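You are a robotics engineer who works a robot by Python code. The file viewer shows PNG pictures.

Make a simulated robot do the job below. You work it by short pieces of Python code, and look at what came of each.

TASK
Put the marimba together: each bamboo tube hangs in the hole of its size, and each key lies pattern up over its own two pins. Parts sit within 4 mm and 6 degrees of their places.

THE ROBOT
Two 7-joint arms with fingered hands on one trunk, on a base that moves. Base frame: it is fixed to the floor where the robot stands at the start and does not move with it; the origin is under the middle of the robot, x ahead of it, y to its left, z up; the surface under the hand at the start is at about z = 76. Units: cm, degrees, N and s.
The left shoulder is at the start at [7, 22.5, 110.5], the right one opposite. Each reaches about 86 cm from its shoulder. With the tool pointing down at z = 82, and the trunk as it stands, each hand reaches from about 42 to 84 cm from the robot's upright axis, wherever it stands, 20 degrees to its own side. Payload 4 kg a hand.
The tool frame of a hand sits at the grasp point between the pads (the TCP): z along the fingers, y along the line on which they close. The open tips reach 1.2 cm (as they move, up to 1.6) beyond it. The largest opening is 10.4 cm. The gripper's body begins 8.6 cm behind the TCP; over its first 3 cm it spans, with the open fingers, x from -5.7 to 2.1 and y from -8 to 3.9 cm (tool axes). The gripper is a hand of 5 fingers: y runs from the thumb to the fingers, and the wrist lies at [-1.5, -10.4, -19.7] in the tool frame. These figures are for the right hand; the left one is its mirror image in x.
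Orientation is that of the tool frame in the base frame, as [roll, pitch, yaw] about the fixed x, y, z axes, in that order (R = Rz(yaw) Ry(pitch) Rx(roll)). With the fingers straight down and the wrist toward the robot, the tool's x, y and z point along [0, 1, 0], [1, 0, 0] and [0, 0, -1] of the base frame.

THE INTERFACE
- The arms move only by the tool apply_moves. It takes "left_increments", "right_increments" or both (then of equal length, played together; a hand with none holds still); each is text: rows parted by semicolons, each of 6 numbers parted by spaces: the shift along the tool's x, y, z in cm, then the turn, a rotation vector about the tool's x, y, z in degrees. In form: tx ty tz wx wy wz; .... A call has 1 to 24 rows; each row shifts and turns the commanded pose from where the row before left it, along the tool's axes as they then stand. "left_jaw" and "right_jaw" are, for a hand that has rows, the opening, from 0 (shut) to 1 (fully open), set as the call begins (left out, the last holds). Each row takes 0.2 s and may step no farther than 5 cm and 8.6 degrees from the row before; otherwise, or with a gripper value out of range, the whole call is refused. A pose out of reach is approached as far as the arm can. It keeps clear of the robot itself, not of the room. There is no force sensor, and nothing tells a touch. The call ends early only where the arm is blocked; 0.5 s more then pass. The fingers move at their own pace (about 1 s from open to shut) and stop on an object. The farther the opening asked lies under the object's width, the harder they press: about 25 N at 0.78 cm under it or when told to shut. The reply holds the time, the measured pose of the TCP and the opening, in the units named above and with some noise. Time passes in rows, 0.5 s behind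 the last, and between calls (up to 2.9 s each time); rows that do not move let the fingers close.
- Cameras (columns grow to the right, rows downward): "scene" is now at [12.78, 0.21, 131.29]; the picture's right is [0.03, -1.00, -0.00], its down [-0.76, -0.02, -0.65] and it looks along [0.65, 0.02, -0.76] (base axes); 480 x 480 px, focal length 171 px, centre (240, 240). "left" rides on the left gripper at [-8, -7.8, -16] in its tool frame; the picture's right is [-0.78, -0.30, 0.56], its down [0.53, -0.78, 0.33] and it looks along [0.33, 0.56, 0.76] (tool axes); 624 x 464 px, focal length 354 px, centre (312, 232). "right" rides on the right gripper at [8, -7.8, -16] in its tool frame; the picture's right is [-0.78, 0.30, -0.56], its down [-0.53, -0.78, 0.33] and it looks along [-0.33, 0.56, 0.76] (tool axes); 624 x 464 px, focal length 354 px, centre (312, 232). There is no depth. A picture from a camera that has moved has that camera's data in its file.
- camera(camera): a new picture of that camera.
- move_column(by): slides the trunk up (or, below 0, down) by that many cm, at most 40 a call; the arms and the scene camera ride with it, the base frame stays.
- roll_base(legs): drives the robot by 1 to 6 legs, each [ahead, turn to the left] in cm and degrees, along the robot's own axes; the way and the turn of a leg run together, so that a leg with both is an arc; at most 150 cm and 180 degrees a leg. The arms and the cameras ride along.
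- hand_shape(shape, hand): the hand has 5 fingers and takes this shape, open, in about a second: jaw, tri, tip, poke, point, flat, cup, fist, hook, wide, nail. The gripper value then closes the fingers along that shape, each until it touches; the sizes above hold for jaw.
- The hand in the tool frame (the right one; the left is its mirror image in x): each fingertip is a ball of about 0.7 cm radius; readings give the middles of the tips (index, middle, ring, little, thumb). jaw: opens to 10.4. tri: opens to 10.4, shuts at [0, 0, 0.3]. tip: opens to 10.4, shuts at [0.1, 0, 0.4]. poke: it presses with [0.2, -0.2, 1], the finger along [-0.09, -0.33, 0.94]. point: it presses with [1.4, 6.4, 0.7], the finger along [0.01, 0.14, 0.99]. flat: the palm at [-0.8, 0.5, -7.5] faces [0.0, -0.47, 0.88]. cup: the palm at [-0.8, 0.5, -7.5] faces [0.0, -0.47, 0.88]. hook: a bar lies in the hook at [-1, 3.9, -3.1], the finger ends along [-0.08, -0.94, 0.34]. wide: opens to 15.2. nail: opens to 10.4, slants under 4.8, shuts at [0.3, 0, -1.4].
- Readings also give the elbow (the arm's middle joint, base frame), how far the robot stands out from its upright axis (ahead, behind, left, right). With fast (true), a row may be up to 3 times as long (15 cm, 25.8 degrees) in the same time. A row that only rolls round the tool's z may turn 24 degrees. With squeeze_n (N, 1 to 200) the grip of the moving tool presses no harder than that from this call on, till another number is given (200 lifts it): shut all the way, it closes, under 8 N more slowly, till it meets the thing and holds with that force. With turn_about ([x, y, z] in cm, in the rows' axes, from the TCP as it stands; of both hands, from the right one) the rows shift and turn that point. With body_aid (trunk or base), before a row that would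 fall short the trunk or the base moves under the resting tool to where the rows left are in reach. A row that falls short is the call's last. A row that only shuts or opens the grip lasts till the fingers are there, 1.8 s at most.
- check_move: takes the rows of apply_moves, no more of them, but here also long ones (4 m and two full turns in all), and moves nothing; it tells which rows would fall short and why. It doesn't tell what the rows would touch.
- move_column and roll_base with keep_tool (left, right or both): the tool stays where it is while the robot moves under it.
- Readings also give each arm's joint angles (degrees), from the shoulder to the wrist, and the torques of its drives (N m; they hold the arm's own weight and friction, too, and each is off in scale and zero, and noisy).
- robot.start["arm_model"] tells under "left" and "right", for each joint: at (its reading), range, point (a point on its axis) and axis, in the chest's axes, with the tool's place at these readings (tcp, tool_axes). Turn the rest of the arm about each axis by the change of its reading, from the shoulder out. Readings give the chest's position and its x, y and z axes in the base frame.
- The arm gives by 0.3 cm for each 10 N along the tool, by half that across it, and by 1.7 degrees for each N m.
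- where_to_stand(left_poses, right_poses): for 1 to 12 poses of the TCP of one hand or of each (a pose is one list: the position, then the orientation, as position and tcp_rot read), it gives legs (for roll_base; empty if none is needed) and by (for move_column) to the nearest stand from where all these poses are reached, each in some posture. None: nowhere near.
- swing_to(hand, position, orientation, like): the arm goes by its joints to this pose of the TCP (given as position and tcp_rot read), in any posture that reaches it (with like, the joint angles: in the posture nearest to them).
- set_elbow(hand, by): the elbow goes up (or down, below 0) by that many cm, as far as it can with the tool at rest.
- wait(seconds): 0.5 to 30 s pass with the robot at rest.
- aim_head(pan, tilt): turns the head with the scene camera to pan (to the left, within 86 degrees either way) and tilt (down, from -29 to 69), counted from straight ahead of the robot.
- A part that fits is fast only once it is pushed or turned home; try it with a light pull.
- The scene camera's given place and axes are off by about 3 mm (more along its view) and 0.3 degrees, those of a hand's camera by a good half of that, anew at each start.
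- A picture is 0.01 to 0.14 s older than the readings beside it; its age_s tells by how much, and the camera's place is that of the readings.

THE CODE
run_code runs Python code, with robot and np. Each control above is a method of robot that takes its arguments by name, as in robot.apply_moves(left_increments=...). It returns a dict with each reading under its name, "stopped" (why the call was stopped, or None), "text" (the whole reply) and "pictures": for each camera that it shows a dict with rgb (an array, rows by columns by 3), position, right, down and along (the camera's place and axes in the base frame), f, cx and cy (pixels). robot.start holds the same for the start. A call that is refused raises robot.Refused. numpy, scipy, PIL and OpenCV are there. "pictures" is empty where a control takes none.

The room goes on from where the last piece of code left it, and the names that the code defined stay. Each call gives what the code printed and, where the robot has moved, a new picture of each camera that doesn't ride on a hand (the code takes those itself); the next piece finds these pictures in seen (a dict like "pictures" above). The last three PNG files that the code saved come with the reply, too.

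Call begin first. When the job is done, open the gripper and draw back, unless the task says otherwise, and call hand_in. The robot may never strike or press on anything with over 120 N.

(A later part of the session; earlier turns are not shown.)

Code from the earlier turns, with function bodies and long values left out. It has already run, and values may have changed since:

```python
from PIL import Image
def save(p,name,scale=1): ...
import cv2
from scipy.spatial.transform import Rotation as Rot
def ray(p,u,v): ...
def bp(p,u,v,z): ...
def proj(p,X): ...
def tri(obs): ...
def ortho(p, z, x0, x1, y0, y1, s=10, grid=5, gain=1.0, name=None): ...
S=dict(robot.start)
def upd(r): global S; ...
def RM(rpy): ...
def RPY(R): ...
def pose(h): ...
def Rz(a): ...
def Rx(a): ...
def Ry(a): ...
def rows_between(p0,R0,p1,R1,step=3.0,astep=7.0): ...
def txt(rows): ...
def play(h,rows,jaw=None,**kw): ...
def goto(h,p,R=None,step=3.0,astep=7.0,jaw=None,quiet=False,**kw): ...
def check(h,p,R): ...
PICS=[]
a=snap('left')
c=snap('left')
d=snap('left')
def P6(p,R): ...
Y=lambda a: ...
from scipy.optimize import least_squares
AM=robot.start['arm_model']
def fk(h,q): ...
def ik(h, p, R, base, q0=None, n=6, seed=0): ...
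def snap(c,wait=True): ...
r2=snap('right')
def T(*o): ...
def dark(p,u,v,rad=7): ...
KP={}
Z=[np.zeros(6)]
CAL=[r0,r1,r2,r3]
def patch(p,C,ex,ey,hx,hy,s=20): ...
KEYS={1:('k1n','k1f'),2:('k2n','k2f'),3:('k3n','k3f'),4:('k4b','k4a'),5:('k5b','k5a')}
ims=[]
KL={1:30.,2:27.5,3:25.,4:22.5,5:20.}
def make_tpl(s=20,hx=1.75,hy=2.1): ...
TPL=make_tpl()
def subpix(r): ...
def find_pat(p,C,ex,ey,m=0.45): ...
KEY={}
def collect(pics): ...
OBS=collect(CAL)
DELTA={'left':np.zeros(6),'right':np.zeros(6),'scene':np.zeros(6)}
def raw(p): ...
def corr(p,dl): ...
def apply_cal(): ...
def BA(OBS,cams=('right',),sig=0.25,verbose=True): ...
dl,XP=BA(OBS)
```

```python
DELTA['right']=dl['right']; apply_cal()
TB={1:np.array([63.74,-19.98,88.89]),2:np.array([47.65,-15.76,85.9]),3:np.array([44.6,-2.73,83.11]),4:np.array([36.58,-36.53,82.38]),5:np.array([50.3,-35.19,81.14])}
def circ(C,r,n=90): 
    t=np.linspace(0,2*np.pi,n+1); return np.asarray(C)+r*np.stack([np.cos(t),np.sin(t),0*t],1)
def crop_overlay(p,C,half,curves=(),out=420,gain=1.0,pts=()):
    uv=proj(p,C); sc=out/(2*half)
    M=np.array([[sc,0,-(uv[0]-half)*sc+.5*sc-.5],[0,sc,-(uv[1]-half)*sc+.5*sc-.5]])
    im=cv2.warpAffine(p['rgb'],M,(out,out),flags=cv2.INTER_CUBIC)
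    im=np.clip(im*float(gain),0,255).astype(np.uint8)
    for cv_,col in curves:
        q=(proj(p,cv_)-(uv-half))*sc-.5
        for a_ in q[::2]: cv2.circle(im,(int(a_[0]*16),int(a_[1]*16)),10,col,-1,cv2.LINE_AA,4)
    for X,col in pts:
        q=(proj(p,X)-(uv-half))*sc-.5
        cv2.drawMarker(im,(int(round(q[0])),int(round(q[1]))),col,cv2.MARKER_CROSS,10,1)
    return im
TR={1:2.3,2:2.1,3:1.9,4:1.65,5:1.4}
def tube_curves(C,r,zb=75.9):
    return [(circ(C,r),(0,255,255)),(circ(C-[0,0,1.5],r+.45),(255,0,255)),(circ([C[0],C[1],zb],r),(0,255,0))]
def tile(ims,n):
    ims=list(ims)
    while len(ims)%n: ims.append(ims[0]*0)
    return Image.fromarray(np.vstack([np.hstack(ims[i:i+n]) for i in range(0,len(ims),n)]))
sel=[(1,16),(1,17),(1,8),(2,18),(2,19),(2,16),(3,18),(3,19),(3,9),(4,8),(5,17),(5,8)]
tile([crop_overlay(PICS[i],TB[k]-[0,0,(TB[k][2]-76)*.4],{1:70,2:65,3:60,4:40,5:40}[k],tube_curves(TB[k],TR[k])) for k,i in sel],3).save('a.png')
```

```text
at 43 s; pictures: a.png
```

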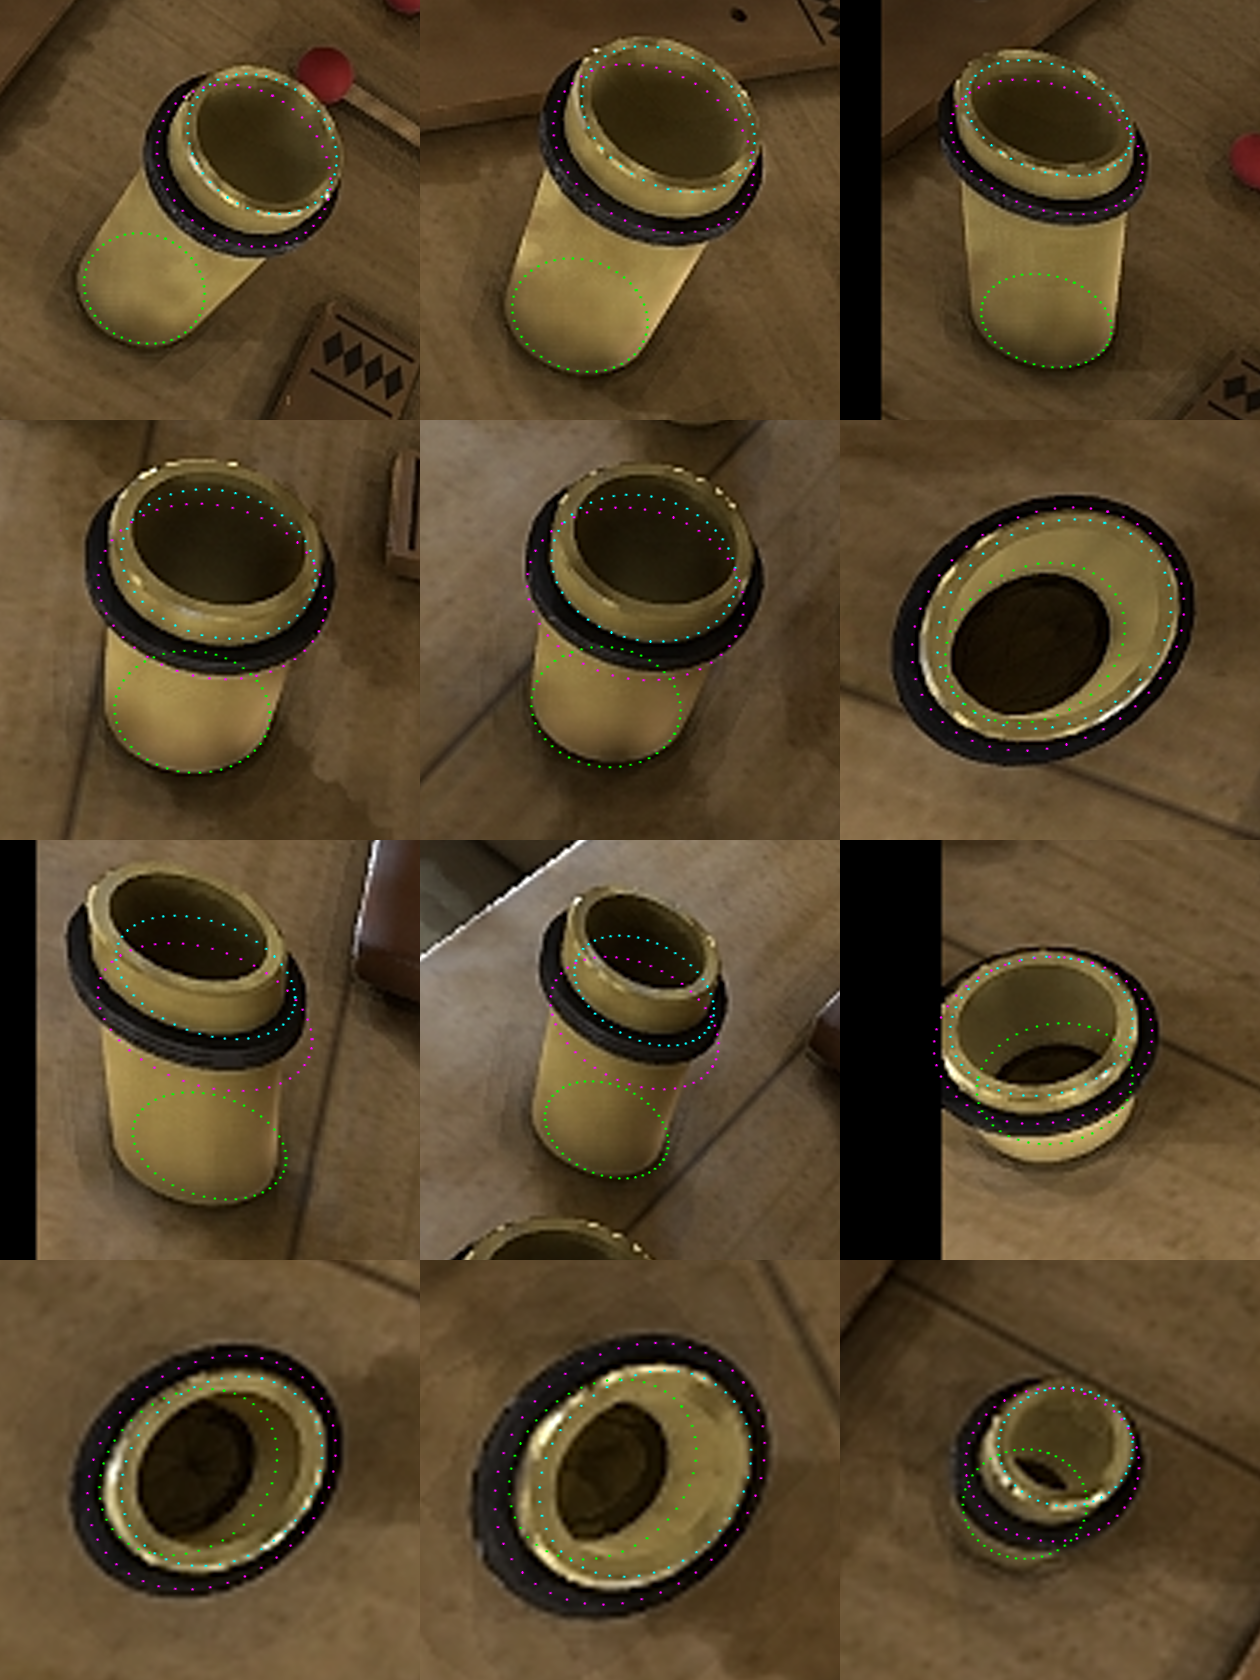

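```python
def circ3(C,ax,r,n=64):
    ax=np.asarray(ax,float);ax=ax/np.linalg.norm(ax)
    e1=np.cross(ax,[0.3,1,0.1]);e1/=np.linalg.norm(e1);e2=np.cross(ax,e1)
    t=np.linspace(0,2*np.pi,n,endpoint=False)
    return np.asarray(C)+r*(np.cos(t)[:,None]*e1+np.sin(t)[:,None]*e2)
def hull_sdf(q,G):
    h=q[cv2.convexHull(q.astype(np.float32),returnPoints=False).ravel()]
    e=np.roll(h,-1,0)-h; L=np.linalg.norm(e,axis=1); m=L>1e-6; h,e,L=h[m],e[m],L[m]
    n=np.stack([e[:,1],-e[:,0]],1)/L[:,None]
    if ((h.mean(0)-h[0])@n[0])>0: n=-n
    return (G@n.T-(h*n).sum(1)).max(1)
sg=lambda x: 1/(1+np.exp(np.clip(x/0.4,-30,30)))
def collar_model(p,G,C,ax,r,off,th,ov):
    ax=np.asarray(ax,float)
    A=hull_sdf(proj(p,np.vstack([circ3(C-ax*off,ax,r+ov),circ3(C-ax*(off+th),ax,r+ov)])),G)
    B=hull_sdf(proj(p,np.vstack([circ3(C-ax*off,ax,r),circ3(C,ax,r)])),G)
    return sg(A)*sg(-B)
def blackmask(p):
    im=p['rgb'].astype(float)
    ch=im[...,0]-im[...,2]
    return np.clip((22-ch)/16,0,1)*np.clip((90-im[...,0])/20,0,1)
def grid_for(p,C,R):
    q=proj(p,np.vstack([circ(C+[0,0,.5],R),circ(C-[0,0,2.5],R)])); lo=np.floor(q.min(0)).astype(int);hi=np.ceil(q.max(0)).astype(int)
    lo=np.maximum(lo,0);hi=np.minimum(hi,[623,463])
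    xx,yy=np.meshgrid(np.arange(lo[0],hi[0]),np.arange(lo[1],hi[1]))
    return np.stack([xx.ravel(),yy.ravel()],1)
def fit_tube(C0,r0_,pics,free=True,fix=(1.3,.45,.55)):
    Gs=[grid_for(p,C0,r0_+1.3) for p in pics]; Ms=[blackmask(p)[G[:,1],G[:,0]] for p,G in zip(pics,Gs)]
    def f(x):
        g=x[4:] if free else fix
        return np.concatenate([collar_model(p,G+.5,x[:3],[0,0,1],x[3],*g)-M for p,G,M in zip(pics,Gs,Ms)])
    s=least_squares(f,np.r_[C0,r0_,fix] if free else np.r_[C0,r0_],diff_step=None,x_scale=0.1,max_nfev=40)
    return s.x,np.sqrt(np.mean(s.fun**2))
TB[2]=np.array([47.65,-15.8,86.4]);TB[3]=np.array([44.2,-3.0,84.4])
TV={1:[2,7,8,9,16,17,19],2:[2,7,9,16,18,19],3:[9,18,19],4:[8,7],5:[2,7,8,9,17,18]}
for k in TB:
    x,e=fit_tube(TB[k],TR[k]+.1,[PICS[i] for i in TV[k]]); print(k,x,e)
```

```text
1 [ 63.71 -19.89  89.02   2.54   1.25   0.68   0.35] 0.09782250675700409
2 [ 47.57 -15.66  86.99   2.27   1.37   0.52   0.41] 0.13842025065753571
3 [44.25 -2.85 84.58  2.07  1.07  0.64  0.37] 0.11642651581405737
4 [ 36.59 -36.39  82.97   1.81   1.3    0.55   0.37] 0.1041584586129123
5 [ 50.18 -35.1   81.45   1.55   1.38   0.5    0.37] 0.08126998016885947
at 43 s; pictures: none, as the robot has not moved
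```

```python
for k in TB:
    x,e=fit_tube(TB[k],TR[k]+.1,[PICS[i] for i in TV[k]],free=False,fix=(1.3,.55,.37)); print(k,x,e); TB[k]=x[:3]
TR={1:2.5,2:2.25,3:2.0,4:1.75,5:1.5}
ims=[np.array(ortho(pp,90.9,52,76,3,48,s=28,grid=0,gain=2.0)) for pp in (a,c,d)]
for im in ims:
    for y in range(3,48): cv2.line(im,(int((48-y)*28),0),(int((48-y)*28),12 if y%5 else 30),(0,255,255),1)
    for x in range(52,76): cv2.line(im,(0,int((76-x)*28)),(12 if x%5 else 30,int((76-x)*28)),(0,255,255),1)
for i,im in enumerate(ims): Image.fromarray(im).save('abc'[i]+'.png')
```

```text
1 [ 63.71 -19.89  89.01   2.53] 0.09913076133271986
2 [ 47.57 -15.66  86.94   2.29] 0.1408443133873917
3 [44.25 -2.85 84.77  2.07] 0.11942127361471055
4 [ 36.59 -36.39  82.97   1.81] 0.10416161906552411
5 [ 50.18 -35.1   81.4    1.55] 0.08150589164746334
at 43 s; pictures: a.png, b.png, c.png
```

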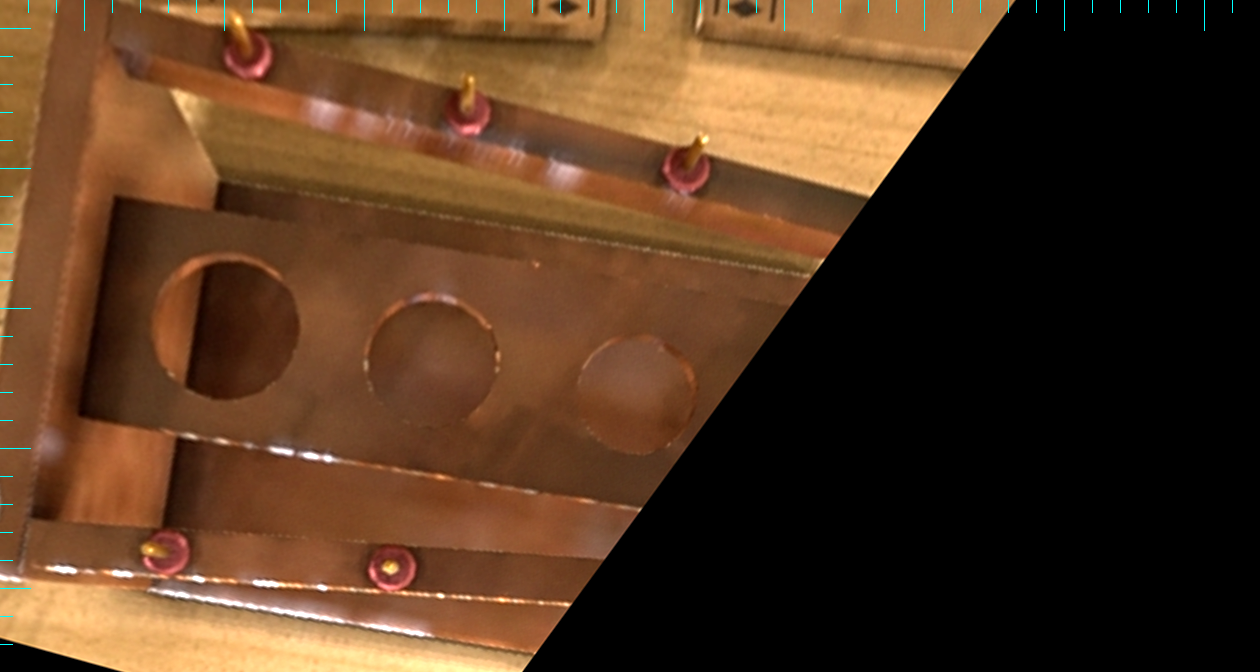

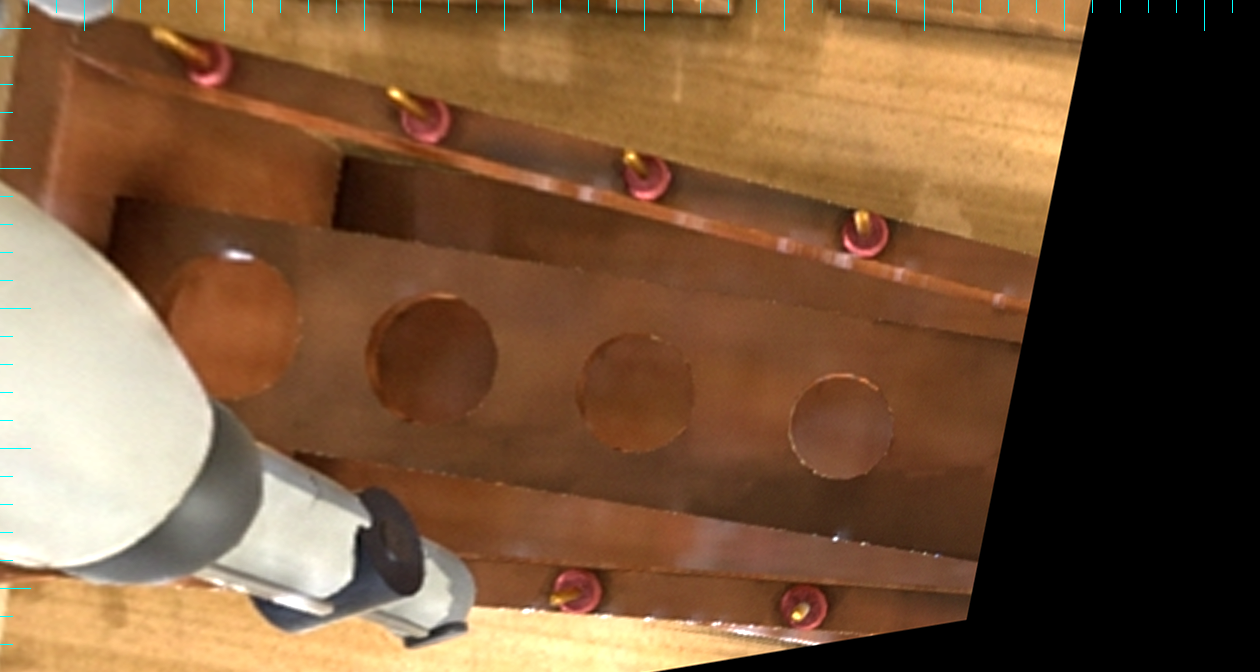

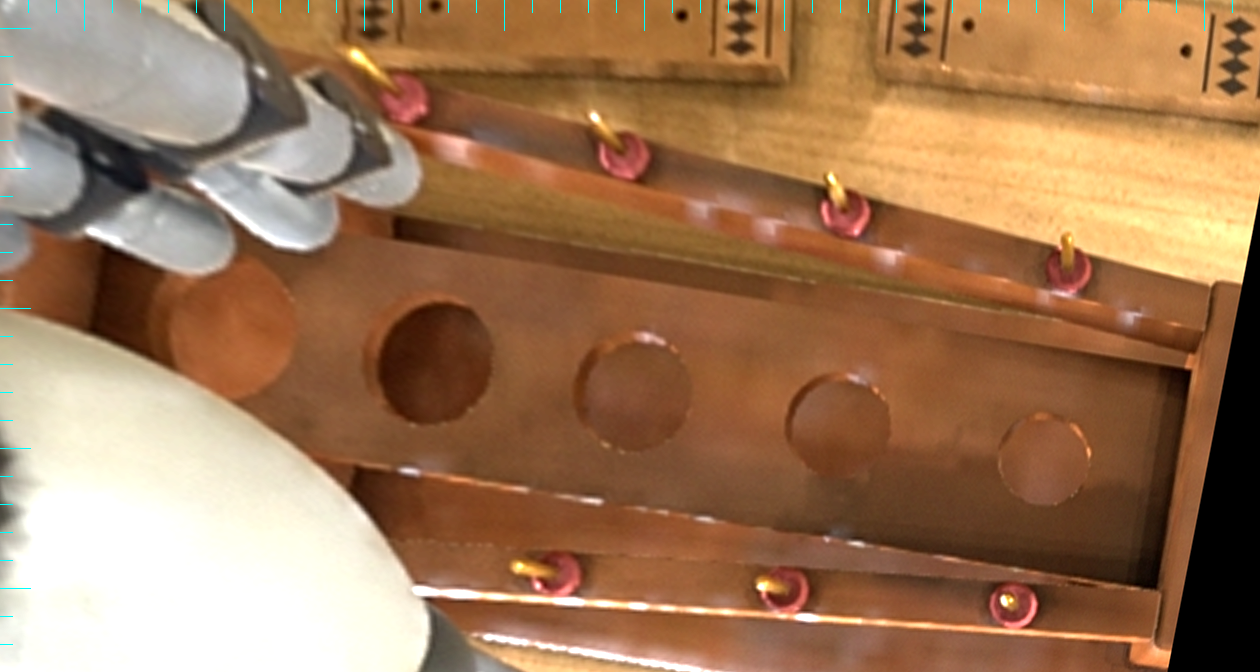

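```python
def ikn(h,p,R,base,q0):
    Rb=Rz(base[2]); pl=Rb.T@(np.array(p,float)-[base[0],base[1],base[3]]); Rl=Rb.T@R
    rg=np.array(AM[h]['range'])
    def f(q):
        a_,b_,_=fk(h,q)
        return np.r_[a_-pl,np.degrees(Rot.from_matrix(b_@Rl.T).as_rotvec())*0.5,0.05*((q-rg.mean(1))/(rg[:,1]-rg[:,0])*2)**3]
    s=least_squares(f,np.clip(q0,rg[:,0]+.1,rg[:,1]-.1),bounds=(rg[:,0],rg[:,1]),max_nfev=50)
    return np.linalg.norm(s.fun[:6]),np.min(np.minimum(s.x-rg[:,0],rg[:,1]-s.x)),s.x,Rb@fk(h,s.x)[2][3]+[base[0],base[1],base[3]]
tests={'T1':([63.7,-19.9,88.5],Y(20)),'T2':([47.6,-15.7,86.5],Y(20)),'T3':([44.2,-2.8,84.5],Y(30)),'T4':([36.6,-36.4,82.5],Y(0)),'T5':([50.2,-35.1,81],Y(10)),
'H1':([64.2,40,92.5],Y(20)),'H1up':([64.2,40,108],Y(20)),'H5':([59.6,10.7,92.5],Y(0)),'H5up':([59.6,10.7,102],Y(0)),
'K1pl':([64.2,40,95],Y(81)),'K1up':([64.2,40,101],Y(81)),'K5pl':([59.7,10.7,95],Y(81)),'k2':([55,-45.5,77],Y(79)),'k3':([53,-27.5,77],Y(82)),'k1':([69,-10,77],Y(82)),'k5':([84.4,9.5,77],Y(-4))}
for base in [(10,10,0,120),(12,12,30,125),(14,12,20,122)]:
    print(base)
    for k,(p_,R_) in tests.items():
        o=ikn('right',p_,R_,base,[75,40,-70,85,50,-70,60])
        print('  ',k,round(o[0],2),round(o[1],1),o[2].round(0),o[3].round(0))
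```

```text
(10, 10, 0, 120)
   T1 0.0 36.6 [ 53.  67. -66. 107.  60. -49.  24.] [ 29. -42. 112.]
   T2 0.0 5.9 [ 30.  82. -62. 138.  32. -49.  52.] [ 21. -45. 115.]
   T3 0.0 2.3 [ 32.  58. -71. 142.  19. -69.  53.] [ 28. -39. 104.]
   T4 0.0 17.3 [  41.  112. -100.  127.  -20.  -15.  105.] [ 10. -44. 128.]
   T5 0.0 33.4 [ 14.  94. -56. 111.  48. -15.  39.] [ 18. -46. 121.]
   H1 2.4 0.0 [ 78. -23. -90.  55.  45. -67.  66.] [ 46.   2. 114.]
   H1up 2.37 0.0 [101. -23. -90.  55.  68. -71.  63.] [ 46.   2. 126.]
   H5 0.0 30.3 [  86.   19. -100.  111.   45.  -85.   98.] [ 49. -21. 117.]
   H5up 0.0 26.9 [ 97.  20. -94. 113.  59. -88.  94.] [ 48. -22. 124.]
   K1pl 1.18 0.0 [ 83. -23. -90.  38.  99. -51. -26.] [ 46.   2. 117.]
   K1up 1.04 0.0 [ 91. -23. -90.  38. 105. -55. -24.] [ 47.   2. 120.]
   K5pl 0.0 45.2 [ 70.  29. -74.  99.  84. -63. -17.] [ 45. -27. 111.]
   k2 0.0 30.9 [  43.   60.  -53.   37.  116.  -84. -116.] [ 30. -40. 108.]
   k3 0.0 44.9 [ 42.  71. -70.  85. 119. -56. -90.] [ 26. -43. 111.]
   k1 0.0 54.1 [ 60.  36. -78.  59. 110. -57. -75.] [ 41. -30. 107.]
   k5 0.81 5.2 [ 67. -15. -88.   7.  52. -38.  45.] [ 46.  -2. 108.]
(12, 12, 30, 125)
   T1 0.0 26.6 [ 43. 113. -96. 117.   3. -11.  92.] [ 38. -35. 133.]
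   T2 0.0 5.9 [  34.  114. -117.  138.  -49.  -39.  131.] [ 39. -34. 134.]
   T3 1.11 0.0 [-58.  87. -23. 144. -34. -58. 106.] [ 45. -33. 122.]
   T4 2.91 0.0 [  31.  107. -147.  114.  -71.  -61.  172.] [ 40. -35. 131.]
   T5 0.0 6.6 [  80.  132. -140.  102.   28.    7.   47.] [ 24. -37. 127.]
   H1 0.0 32.7 [ 72.  17. -88.  89.  35. -82.  86.] [ 60.   4. 115.]
   H1up 0.0 32.8 [100.  18. -98.  94.  62. -82.  89.] [ 61.   5. 130.]
   H5 0.0 6.6 [ 59.  62. -87. 137.  27. -96. 107.] [ 56. -21. 116.]
   H5up 0.0 0.8 [  92.   63. -101.  143.   49.  -97.  110.] [ 58. -20. 125.]
   K1pl 0.0 49.6 [ 66.  27. -73.  87.  65. -57.   6.] [ 60.  -1. 113.]
   K1up 0.0 50.6 [ 73.  28. -74.  89.  70. -61.   8.] [ 61.  -1. 117.]
   K5pl 0.0 17.1 [ 42.  80. -60. 127.  78. -44.  -7.] [ 50. -29. 120.]
   k2 0.19 5.2 [  -5.   67. -113.    7.   51.   92.   30.] [ 42. -31. 110.]
   k3 0.0 50.9 [ -6.  96. -78.  84.  26.  44.  17.] [ 46. -32. 127.]
   k1 0.0 24.8 [ 18.  79. -60.  80. 139. -36. -95.] [ 48. -30. 118.]
   k5 0.0 59.9 [ 47.  45. -71.  71.  26. -55.  79.] [ 56. -14. 109.]
(14, 12, 20, 122)
   T1 0.0 22.2 [ 30. 108. -72. 122.  36. -17.  61.] [ 36. -38. 129.]
   T2 0.28 0.0 [ 26. 113. -97. 144. -33. -34. 115.] [ 34. -38. 132.]
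   T3 3.88 0.0 [  73.   81. -147.  144.  -27.  -56.  103.] [ 44. -35. 119.]
   T4 0.34 0.0 [  49.  126. -139.  117.  -90.  -32.  172.] [ 24. -38. 133.]
   T5 0.0 18.2 [  70.  123. -129.  110.   61.    3.   17.] [ 23. -39. 126.]
   H1 0.0 26.5 [ 78.   3. -92.  83.  41. -81.  85.] [ 59.   4. 115.]
   H1up 0.0 26.6 [103.   4. -96.  85.  67. -81.  85.] [ 59.   4. 129.]
   H5 0.0 8.6 [ 77.  47. -98. 135.  36. -97. 110.] [ 58. -20. 116.]
   H5up 0.0 5.1 [ 105.   46. -107.  139.   59.  -93.  113.] [ 58. -20. 128.]
   K1pl 0.0 36.7 [ 78.  14. -85.  81.  74. -53.   7.] [ 60.  -1. 115.]
   K1up 0.0 37.0 [ 84.  14. -83.  82.  79. -57.   8.] [ 61.  -1. 119.]
   K5pl 0.0 18.4 [ 54.  65. -63. 126.  77. -56.  -5.] [ 51. -30. 113.]
   k2 2.89 0.0 [  90.   98. -147.   58.  164.  -64. -137.] [ 36. -39. 120.]
   k3 0.0 7.4 [  67.  100. -124.   92.  157.  -40. -125.] [ 36. -39. 123.]
   k1 0.0 45.1 [ 34.  72. -65.  85. 119. -42. -77.] [ 46. -33. 113.]
   k5 0.0 54.1 [ 52.  34. -71.  71.  25. -61.  73.] [ 55. -15. 105.]
at 43 s; pictures: none, as the robot has not moved
```

```python
base=(13.2,4.2,35,122)
for k in ['H1','H1up','H5','H5up','K1pl','K1up','K5pl','k5']:
    o=ikn('right',*tests[k],base,[75,40,-70,85,50,-70,60]); print('  ',k,round(o[0],2),round(o[1],1),o[2].round(0),o[3].round(0))
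base=(0,0,0,122)
for k in ['T1','T2','T3','T4','T5','k1','k2','k3']:
    o=ikn('right',*tests[k],base,[75,40,-70,85,50,-70,60]); print('  ',k,round(o[0],2),round(o[1],1),o[2].round(0),o[3].round(0))
print(check('left',[45,33,108],Y(-20)))
goto('left',[45,33,108],Y(-20))
print(S['left_joint angles'],S['left_elbow'])
upd(robot.move_column(by=11.5))
print(S['chest position'],pose('right')[0],pose('left')[0])
o=ikn('right',[58,-24,110],Y(20),(0,0,0,122),[75,40,-70,85,50,-70,60]);print(o)
r=upd(robot.swing_to(hand='right',position=[58,-24,112],orientation=[float(v) for v in RPY(Y(20))],like=[float(v) for v in o[2]]))
print(r['text'])
```

```text
H1 0.0 33.0 [ 79.  11. -92.  80.  43. -82.  89.] [ 61.   5. 116.]
   H1up 0.0 31.5 [103.  11. -98.  82.  67. -84.  87.] [ 61.   5. 129.]
   H5 0.0 8.1 [  82.   51. -105.  136.   41. -100.  123.] [ 64. -17. 119.]
   H5up 0.0 4.6 [ 103.   51. -104.  139.   61. -101.  121.] [ 64. -18. 126.]
   K1pl 0.0 44.6 [ 72.  22. -75.  80.  65. -58.  11.] [ 62.  -1. 113.]
   K1up 0.0 45.5 [ 80.  22. -77.  81.  72. -61.  13.] [ 63.  -1. 117.]
   K5pl 0.0 13.5 [ 47.  74. -58. 131.  70. -53.   9.] [ 57. -31. 115.]
   k5 0.0 50.8 [ 50.  45. -72.  77.  27. -64.  85.] [ 60. -17. 107.]
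   T1 0.0 57.7 [ 59.  42. -67.  86.  53. -55.  24.] [ 29. -43. 109.]
   T2 0.0 23.2 [ 47.  53. -71. 121.  33. -63.  51.] [ 23. -48. 108.]
   T3 0.0 26.0 [ 46.  34. -76. 118.  25. -71.  52.] [ 28. -39. 103.]
   T4 0.0 15.7 [  9.  90. -55. 128.  11. -39.  81.] [  8. -55. 121.]
   T5 0.0 39.8 [ 39.  71. -67. 104.  43. -37.  40.] [ 16. -53. 113.]
   k1 2.35 5.2 [ 67.   2. -85.   7. 123. -62. -93.] [ 38. -21. 109.]
   k2 0.0 22.4 [  55.   42.  -60.   24.  112.  -80. -111.] [ 29. -43. 108.]
   k3 0.0 49.2 [ 55.  50. -80.  70. 115. -54. -81.] [ 26. -46. 109.]
every row is in reach
left fingertips at the last pose, as now bent (base frame): [[50.1, 30.4, 107.7], [50.8, 32.0, 107.6], [51.5, 33.5, 108.0], [51.7, 35.1, 109.9], [39.4, 35.0, 107.9]]
left at [ 44.8   33.01 108.18] err [-0.2   0.01  0.18] rot err [-0.22 -0.03 -0.1 ] gap 10.37
[99.1, 80.1, -66.1, 117.3, 95.0, -83.1, 19.6] [14.08, 54.52, 112.71]
[0.03, 0.06, 121.86] [ 60.1  -24.86 111.53] [ 44.97  32.91 119.51]
(np.float64(0.00032856075284280674), np.float64(40.79940049331441), array([ 87.69,  57.19, -73.29, 103.2 ,  75.97, -71.29,  26.71]), array([ 26.49, -49.19, 121.81]))
time_s: 54.6
left_position: [45.01, 32.94, 119.55]
left_tcp_rot: [-179.9, 0.2, 70.3]
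left_finger_gap: 10.37
left_shape: jaw
left_fingertips: [[-0.65, 5.75, 0.26], [1.1, 5.96, 0.37], [2.86, 5.96, 0.08], [4.32, 5.74, -1.88], [0.02, -5.95, 0.22]]
left_joint angles: [100.1, 80.1, -67.3, 117.3, 95.0, -83.0, 19.8]
left_joint torques: [8.29, -2.94, 7.32, -3.36, -0.41, 0.73, -0.23]
left_elbow: [14.16, 54.81, 124.51]
right_position: [57.84, -24.04, 112.01]
right_tcp_rot: [179.9, -0.1, 109.9]
right_finger_gap: 9.76
right_shape: tri
right_fingertips: [[0.85, 6.0, 0.33], [-0.92, 5.9, 0.39], [-2.52, -0.7, -5.48], [-3.65, -0.78, -6.1], [0.03, -6.04, 0.18]]
right_joint angles: [88.4, 56.5, -71.1, 102.5, 76.8, -73.8, 26.3]
right_joint torques: [14.59, 0.04, 7.83, 0.23, -0.23, 0.6, 0.07]
right_elbow: [27.1, -48.96, 122.27]
trunk travel left (down, up): [-71.5, 22.5]
robot x, y, heading: [0.04, 0.21, 0.0]
stands out: [65.8, 27.0, 61.7, 56.5]
chest position: [-0.03, 0.04, 122.22]
chest axes: [[1.0, 0.0, 0.0003], [0.0, 1.0, 0.0], [-0.0003, 0.0, 1.0]]
head pan, tilt: [1.6, 49.3]
at 55 s; pictures: scene
```

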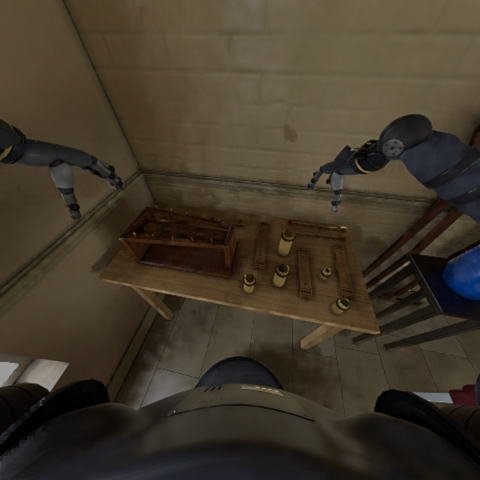

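```python
print(check('left',[42,27,104],Y(-20)))
goto('left',[42,27,104],Y(-20))
upd(robot.set_elbow(hand='left',by=-15))
print(S['left_joint angles'],S['left_elbow'],S['stands out'])
def settle(h,p,R,tol=0.06,atol=0.25,n=3,quiet=False,**kw):
    for i in range(n):
        upd(robot.wait(seconds=0.5))
        p1,R1=pose(h); e=np.linalg.norm(p1-p); ea=np.degrees(Rot.from_matrix(R1@R.T).magnitude())
        if e<tol and ea<atol: break
        goto(h,p,R,quiet=True,**kw)
    p1,R1=pose(h)
    if not quiet: print(h,'settled',p1,'err',p1-np.array(p),np.degrees(Rot.from_matrix(R1@R.T).as_rotvec()),'gap',S[h+'_finger_gap'])
k=1
goto('right',TB[k]+[0,0,3],Y(15),jaw=(2*TR[k]+2.2)/10.4)
settle('right',TB[k]+[0,0,3],Y(15))
p=snap('right')
x,e=fit_tube(TB[k],TR[k]+.05,[p],free=False,fix=(1.3,.55,.37)); print(x,e)
save(p,'a.png',2); print(S['right_fingertips'])
```

```text
every row is in reach
left fingertips at the last pose, as now bent (base frame): [[47.2, 24.5, 103.7], [47.8, 26.0, 103.7], [48.5, 27.6, 104.1], [48.8, 29.1, 106.0], [36.4, 29.1, 103.8]]
left at [ 41.89  26.92 104.14] err [-0.11 -0.08  0.14] rot err [-0.22 -0.02 -0.3 ] gap 10.37
[20.5, 61.1, -4.4, 136.8, 64.8, -89.0, 25.8] [14.73, 51.33, 107.73] [65.8, 27.0, 59.4, 56.4]
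right at [ 64.02 -19.86  91.98] err [ 0.31  0.03 -0.03] rot err [-0.32  0.02  0.2 ] gap 7.41
right settled [ 63.62 -19.92  92.19] err [-0.09 -0.03  0.18] [0.1  0.03 0.2 ] gap 7.41
[ 62.57 -19.22  92.08   2.16] 0.21667824639813396
[[0.87, 4.35, 0.42], [-0.92, 4.34, 0.44], [-2.52, -0.7, -5.48], [-3.65, -0.76, -6.24], [-0.04, -4.45, 0.34]]
at 66 s; pictures: scene, a.png
```

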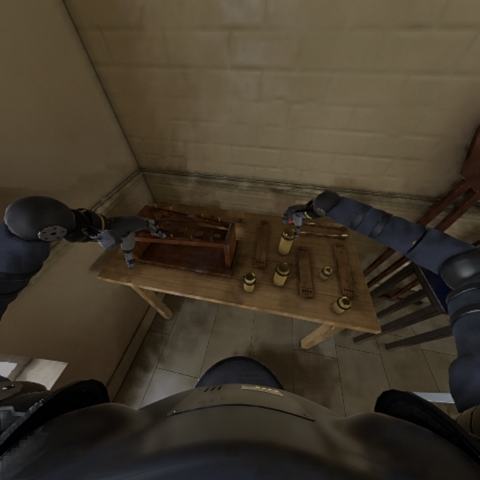

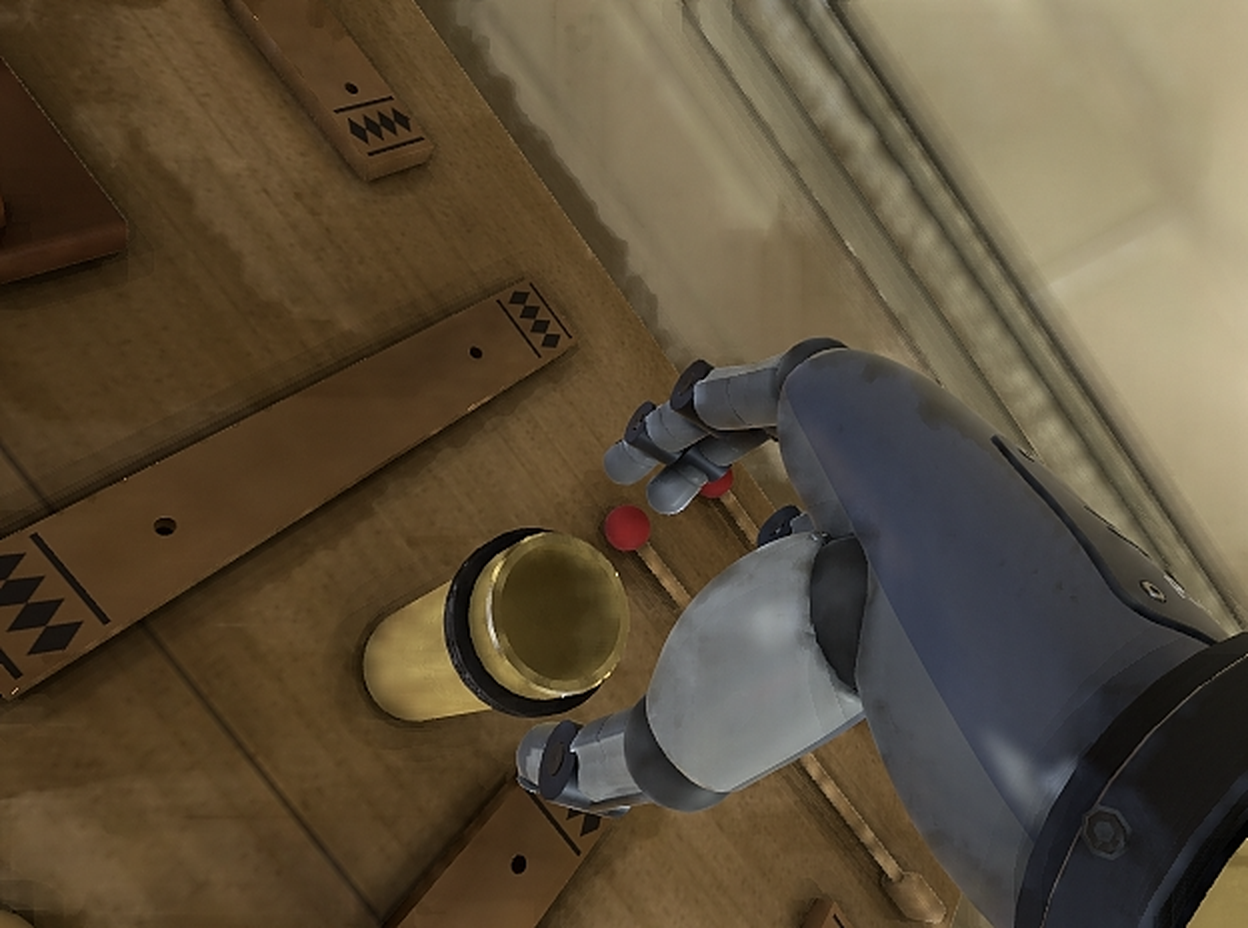

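```python
def snap(c,wait=True):
    if wait: upd(robot.wait(seconds=0.6))
    r=robot.camera(camera=c); p=r['pictures'][c]
    p['cam']=c
    if c!='scene': p['tcp'],p['R']=pose(c); p['q']=list(S[c+'_joint angles']); p['tips']=np.array(S[c+'_fingertips'])
    p['base']=list(S['robot x, y, heading'])
    PICS.append(p); p['id']=len(PICS)-1
    p.update(corr(p,DELTA[c]))
    return p
apply_cal()
def tube_curves(C,r,L,ax=(0,0,1)):
    ax=np.array(ax,float)
    return [(circ3(C,ax,r,120),(0,255,255)),(circ3(C-1.85*ax,ax,r+.42,120),(255,0,255)),(circ3(C-L*ax,ax,r,120),(0,255,0))]
tips=[(p['tcp']+p['R']@t,(255,0,0)) for t in p['tips']]
Image.fromarray(crop_overlay(p,TB[1],120,tube_curves(TB[1],2.5,13),out=900,pts=tips)).save('a.png')
print(p['tcp'])
tg=TB[1]+[0,0,3]
for i in range(3):
    goto('right',tg,Y(15)); upd(robot.wait(seconds=0.5)); print('   ',pose('right')[0]-tg,S['right_tcp_rot'],S['chest position'],S['right_joint angles'])
```

```text
Traceback (most recent call last):
  File "code23", line 15, in <module>
    tips=[(p['tcp']+p['R']@t,(255,0,0)) for t in p['tips']]
                                                 ~^^^^^^^^
KeyError: 'tips'
at 66 s; pictures: none, as the robot has not moved
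```

```python
p=snap('right')
tips=[(p['tcp']+p['R']@t,(255,0,0)) for t in p['tips']]
Image.fromarray(crop_overlay(p,TB[1],120,tube_curves(TB[1],2.5,13),out=900,pts=tips)).save('a.png')
print(p['tcp'])
tg=TB[1]+[0,0,3]
for i in range(3):
    goto('right',tg,Y(15)); upd(robot.wait(seconds=0.5)); print('   ',pose('right')[0]-tg,S['right_tcp_rot'],S['chest position'],S['right_joint angles'])
```

```text
[ 63.63 -19.94  92.2 ]
right at [ 63.65 -19.94  91.85] err [-0.06 -0.05 -0.16] rot err [0.1  0.03 0.1 ] gap 7.41
    [-0.07 -0.04 -0.16] [180.0, -0.1, 105.1] [0.17, -0.05, 121.52] [71.8, 44.9, -80.7, 90.0, 56.2, -54.8, 36.7]
right at [ 63.76 -19.9   92.12] err [ 0.05 -0.01  0.11] rot err [-0.41 -0.01  0.2 ] gap 7.41
    [ 0.07 -0.01  0.1 ] [-179.9, 0.4, 105.1] [0.17, -0.04, 121.52] [72.2, 44.7, -80.8, 90.0, 56.0, -55.4, 36.7]
right at [ 63.76 -19.86  91.89] err [ 0.05  0.03 -0.12] rot err [ 0.22 -0.04  0.1 ] gap 7.41
    [ 0.05  0.03 -0.11] [179.9, -0.2, 105.1] [0.17, -0.05, 121.52] [71.8, 44.9, -80.6, 90.1, 56.2, -55.0, 36.7]
at 70 s; pictures: scene, a.png
```

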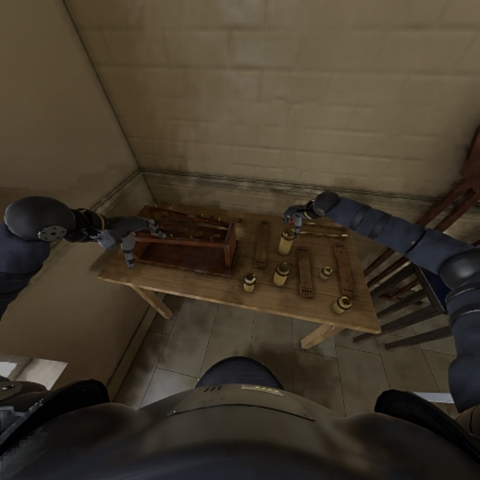

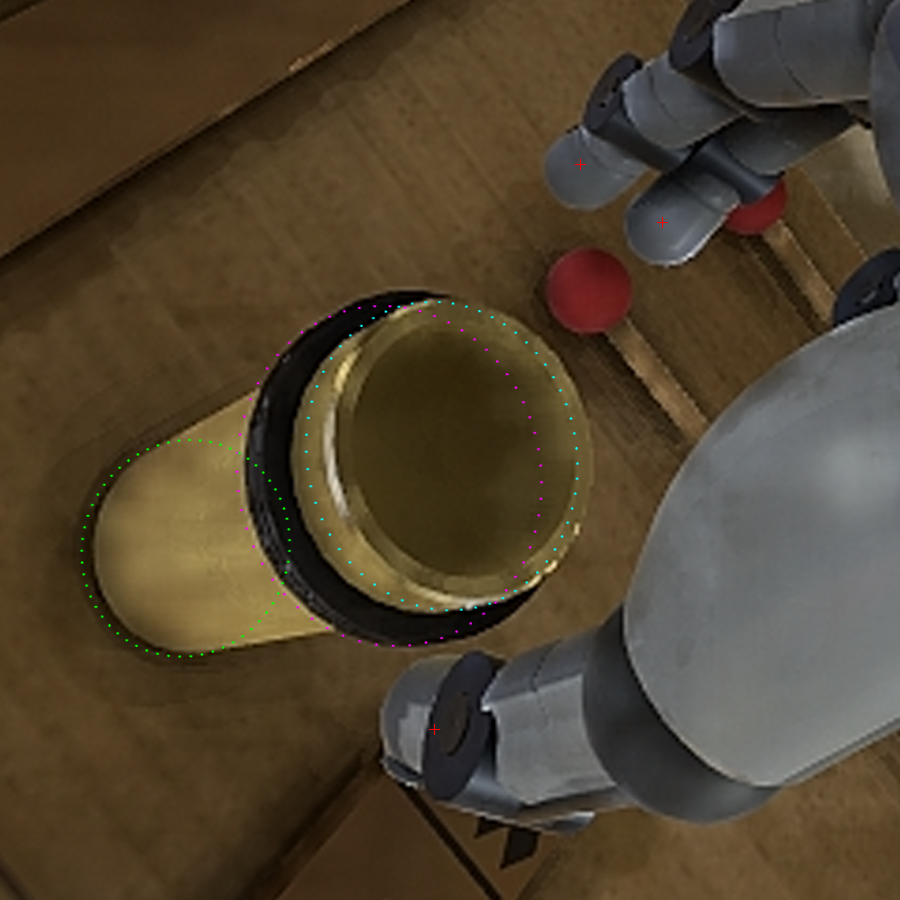

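```python
for o in collect([p]): print(o[1],o[4],XP.get(o[1]),o[3])
def rep(tag=''):
    print(tag,pose('right')[0]-tg,S['right_tcp_rot'],S['right_joint angles'])
def nudge(h,dp,dr=(0,0,0),extra=0,**kw):
    R=pose(h)[1]
    return play(h,[np.r_[R.T@np.array(dp,float),R.T@np.array(dr,float)]]+Z*extra,**kw)
for dp in [(0,0,0),(0,0,0),(0,0,.05),(0,0,.05),(0,0,.05),(0,0,.05),(0,0,-.05),(0,0,-.05),(0,0,-.05),(0,.05,0),(0,.05,0),(0,.05,0),(0,-.05,0),(0,-.05,0),(0,-.05,0),(.1,0,0),(.1,0,0),(-.1,0,0),(-.1,0,0)]:
    nudge('right',dp); rep(dp)
```

```text
(1, 1) [ 82.15 -11.9   77.  ] [ 81.82 -11.8   77.03] 0.95474154
(0, 0, 0) [ 0.06  0.03 -0.1 ] [179.9, -0.2, 105.1] [71.8, 44.9, -80.6, 90.1, 56.2, -55.0, 36.7]
(0, 0, 0) [ 0.06  0.03 -0.1 ] [179.9, -0.2, 105.1] [71.9, 44.9, -80.6, 90.1, 56.2, -55.0, 36.7]
(0, 0, 0.05) [ 0.12 -0.05  0.13] [179.9, -0.2, 105.1] [71.9, 44.9, -80.6, 90.1, 56.3, -55.1, 36.7]
(0, 0, 0.05) [ 0.12 -0.05  0.14] [179.9, -0.2, 105.1] [71.9, 44.9, -80.6, 90.1, 56.3, -55.1, 36.7]
(0, 0, 0.05) [0.05 0.19 0.17] [179.9, -0.2, 105.1] [72.0, 44.8, -80.5, 90.1, 56.3, -55.2, 36.8]
(0, 0, 0.05) [0.05 0.19 0.18] [179.9, -0.2, 105.1] [72.0, 44.8, -80.5, 90.1, 56.3, -55.2, 36.8]
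(0, 0, -0.05) [0.05 0.2  0.17] [179.9, -0.2, 105.2] [72.0, 44.8, -80.5, 90.1, 56.3, -55.2, 36.8]
(0, 0, -0.05) [0.05 0.2  0.17] [179.9, -0.2, 105.2] [72.0, 44.8, -80.5, 90.1, 56.3, -55.2, 36.8]
(0, 0, -0.05) [0.05 0.16 0.02] [179.9, -0.2, 105.1] [71.9, 44.7, -80.6, 90.0, 56.2, -55.1, 36.8]
(0, 0.05, 0) [0.05 0.16 0.01] [179.9, -0.2, 105.1] [71.9, 44.7, -80.6, 90.0, 56.2, -55.1, 36.8]
(0, 0.05, 0) [-0.1   0.24  0.02] [179.9, -0.1, 105.2] [71.9, 44.7, -80.6, 90.3, 56.0, -55.2, 37.0]
(0, 0.05, 0) [ 0.02  0.25 -0.06] [179.9, -0.2, 105.1] [71.9, 44.7, -80.5, 90.3, 56.1, -55.3, 37.0]
(0, -0.05, 0) [ 0.02  0.26 -0.04] [179.9, -0.2, 105.1] [71.9, 44.7, -80.5, 90.3, 56.1, -55.3, 37.0]
(0, -0.05, 0) [0.07 0.26 0.14] [179.9, -0.2, 105.1] [71.9, 44.8, -80.5, 90.2, 56.2, -55.2, 36.9]
(0, -0.05, 0) [0.07 0.26 0.14] [179.9, -0.2, 105.1] [71.9, 44.8, -80.5, 90.2, 56.2, -55.2, 36.9]
(0.1, 0, 0) [0.12 0.18 0.07] [179.9, -0.2, 105.1] [71.9, 44.6, -80.5, 89.9, 56.3, -55.2, 36.7]
(0.1, 0, 0) [0.21 0.05 0.06] [179.9, -0.2, 105.1] [71.9, 44.6, -80.5, 89.6, 56.4, -55.0, 36.4]
(-0.1, 0, 0) [0.15 0.02 0.01] [179.9, -0.2, 105.2] [71.9, 44.7, -80.5, 89.8, 56.3, -55.1, 36.5]
(-0.1, 0, 0) [0.09 0.14 0.05] [179.9, -0.2, 105.1] [71.9, 44.7, -80.4, 90.0, 56.2, -55.2, 36.7]
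at 78 s; pictures: scene
```

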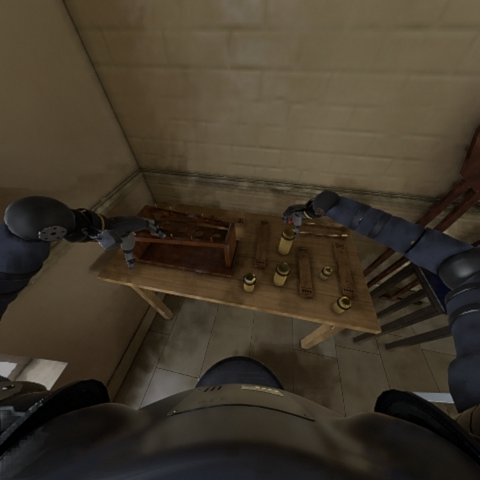

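```python
CAL2=[p]
goto('right',TB[1]+[0,0,9],Y(15),jaw=1.0)
views=[([66,-12,98],Y(-10)),([56,-22,100],Y(-15)),([52,-34,100],Y(10)),([56,-38,98],Y(45)),([58,-30,98],Y(80)),([64,-16,99],Y(80)),([56,-28,108],Rx(15)@Y(40)),([58,-28,104],Ry(18)@Y(10))]
ims=[]
for p_,R_ in views:
    t=check('right',p_,R_)
    if not t.startswith('every'): print(t); continue
    goto('right',p_,R_)
    q=snap('right'); CAL2.append(q); ims.append(cv2.resize(q['rgb'],None,fx=.66,fy=.66,interpolation=cv2.INTER_AREA)); print(q['id'],S['right_joint angles'],S['right_elbow'])
tile(ims,3).save('a.png')
OBS2=collect(CAL2)
for o in OBS2: print(o[0]['id'],o[1],round(float(o[3]),2),o[4]-XP.get(o[1],0))
dl2,XP2=BA(OBS2)
```

```text
right at [ 63.7  -19.93  97.99] err [-0.01 -0.04 -0.02] rot err [ 0.12 -0.07  0.2 ] gap 9.74
right at [ 65.88 -11.82  97.94] err [-0.12  0.18 -0.06] rot err [-0.46  0.28 -0.3 ] gap 9.81
22 [78.5, 27.8, -79.8, 85.5, 45.4, -79.6, 68.4] [36.4, -36.15, 115.74]
right at [ 56.01 -22.   100.02] err [0.01 0.   0.02] rot err [ 0.26 -0.17  0.1 ] gap 9.81
23 [77.7, 50.9, -78.1, 113.2, 47.9, -85.8, 75.8] [28.76, -46.94, 117.15]
right at [ 51.97 -34.09 100.16] err [-0.03 -0.09  0.16] rot err [ 0.02 -0.1  -0.2 ] gap 9.81
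24 [73.3, 77.3, -74.4, 114.5, 67.6, -58.4, 32.3] [16.22, -54.7, 119.49]
right at [ 55.98 -37.92  97.82] err [-0.02  0.08 -0.18] rot err [ 0.28 -0.42  0.3 ] gap 9.81
25 [73.8, 71.1, -75.4, 87.8, 105.4, -56.9, -35.5] [18.94, -53.1, 118.16]
right at [ 57.97 -30.01  98.15] err [-0.03 -0.01  0.15] rot err [-0.03  0.41  0.1 ] gap 9.81
26 [74.4, 53.4, -71.9, 72.1, 113.1, -76.3, -66.2] [27.66, -47.74, 116.97]
right at [ 64.13 -15.97  98.94] err [ 0.13  0.03 -0.06] rot err [-0.18  0.13 -0.1 ] gap 9.81
27 [79.4, 33.0, -75.7, 61.4, 108.6, -71.5, -57.2] [35.39, -38.64, 117.43]
right at [ 55.9  -28.05 107.96] err [-0.1  -0.05 -0.04] rot err [ 0.11 -0.33 -0.15] gap 9.81
28 [79.5, 69.1, -71.5, 96.5, 109.4, -55.8, -14.8] [20.52, -52.86, 120.19]
right at [ 58.05 -28.1  103.92] err [ 0.05 -0.1  -0.08] rot err [-0.28  0.01 -0.02] gap 9.81
29 [90.1, 53.1, -83.6, 88.8, 83.9, -78.0, 26.8] [28.12, -47.63, 122.25]
21 (1, 1) 0.95 [ 0.33 -0.1  -0.03]
22 (1, 1) 0.95 [ 0.02 -0.09 -0.03]
22 (2, 1) 0.97 [ 0.02 -0.07 -0.03]
23 (1, 1) 0.95 [ 0.07  0.01 -0.03]
23 (3, 1) 0.96 [ 0.03 -0.02 -0.03]
24 (1, 1) 0.97 [ 0.02  0.1  -0.03]
24 (3, -1) 0.96 [-0.    0.05 -0.03]
24 (3, 1) 0.96 [ 0.02  0.06 -0.03]
25 (3, 1) 0.96 [ 0.39  0.2  -0.03]
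26 (1, -1) 0.97 [ 0.09  0.25 -0.03]
26 (3, -1) 0.95 [ 0.07  0.18 -0.03]
26 (3, 1) 0.96 [ 0.15  0.18 -0.03]
26 (4, -1) 0.86 [ 0.19  0.5  -0.03]
26 (5, 1) 0.8 [ 0.19  0.45 -0.03]
27 (1, -1) 0.97 [ 0.    0.19 -0.03]
27 (4, -1) 0.93 [-0.01  0.42 -0.03]
27 (4, 1) 0.82 [85.95 45.27 77.  ]
28 (1, -1) 0.97 [-0.    0.17 -0.03]
28 (1, 1) 0.96 [-0.06  0.19 -0.03]
28 (4, -1) 0.84 [-0.01  0.29 -0.03]
28 (4, 1) 0.82 [85.98 45.11 77.  ]
28 (5, 1) 0.82 [-0.02  0.25 -0.03]
29 (1, -1) 0.97 [ 0.04 -0.01 -0.03]
29 (1, 1) 0.97 [ 0.11 -0.02 -0.03]
29 (3, -1) 0.96 [ 0.   -0.03 -0.03]
29 (3, 1) 0.96 [ 0.06 -0.06 -0.03]
delta [-0.174, 0.045, 0.009, 0.084, -0.185, -0.113] z 77.10457097675602 sd [0.08 0.07 0.07 0.07 0.07 0.09 0.08] rms 0.4405598084023281
21 [-1.64  0.1 ] [0. 0.] 1
22 [-0.2   0.01] [0.2  0.01] 2
23 [0.18 0.2 ] [0.07 0.1 ] 2
24 [ 0.78 -0.28] [0.18 0.14] 3
25 [-1.34  0.82] [0. 0.] 1
26 [-0.08 -0.08] [0.15 0.04] 5
27 [0.09 0.11] [0.05 0.04] 3
28 [0.29 0.12] [0.4 0.2] 5
29 [-0.32 -0.1 ] [0.15 0.14] 4
at 96 s; pictures: scene, a.png
```

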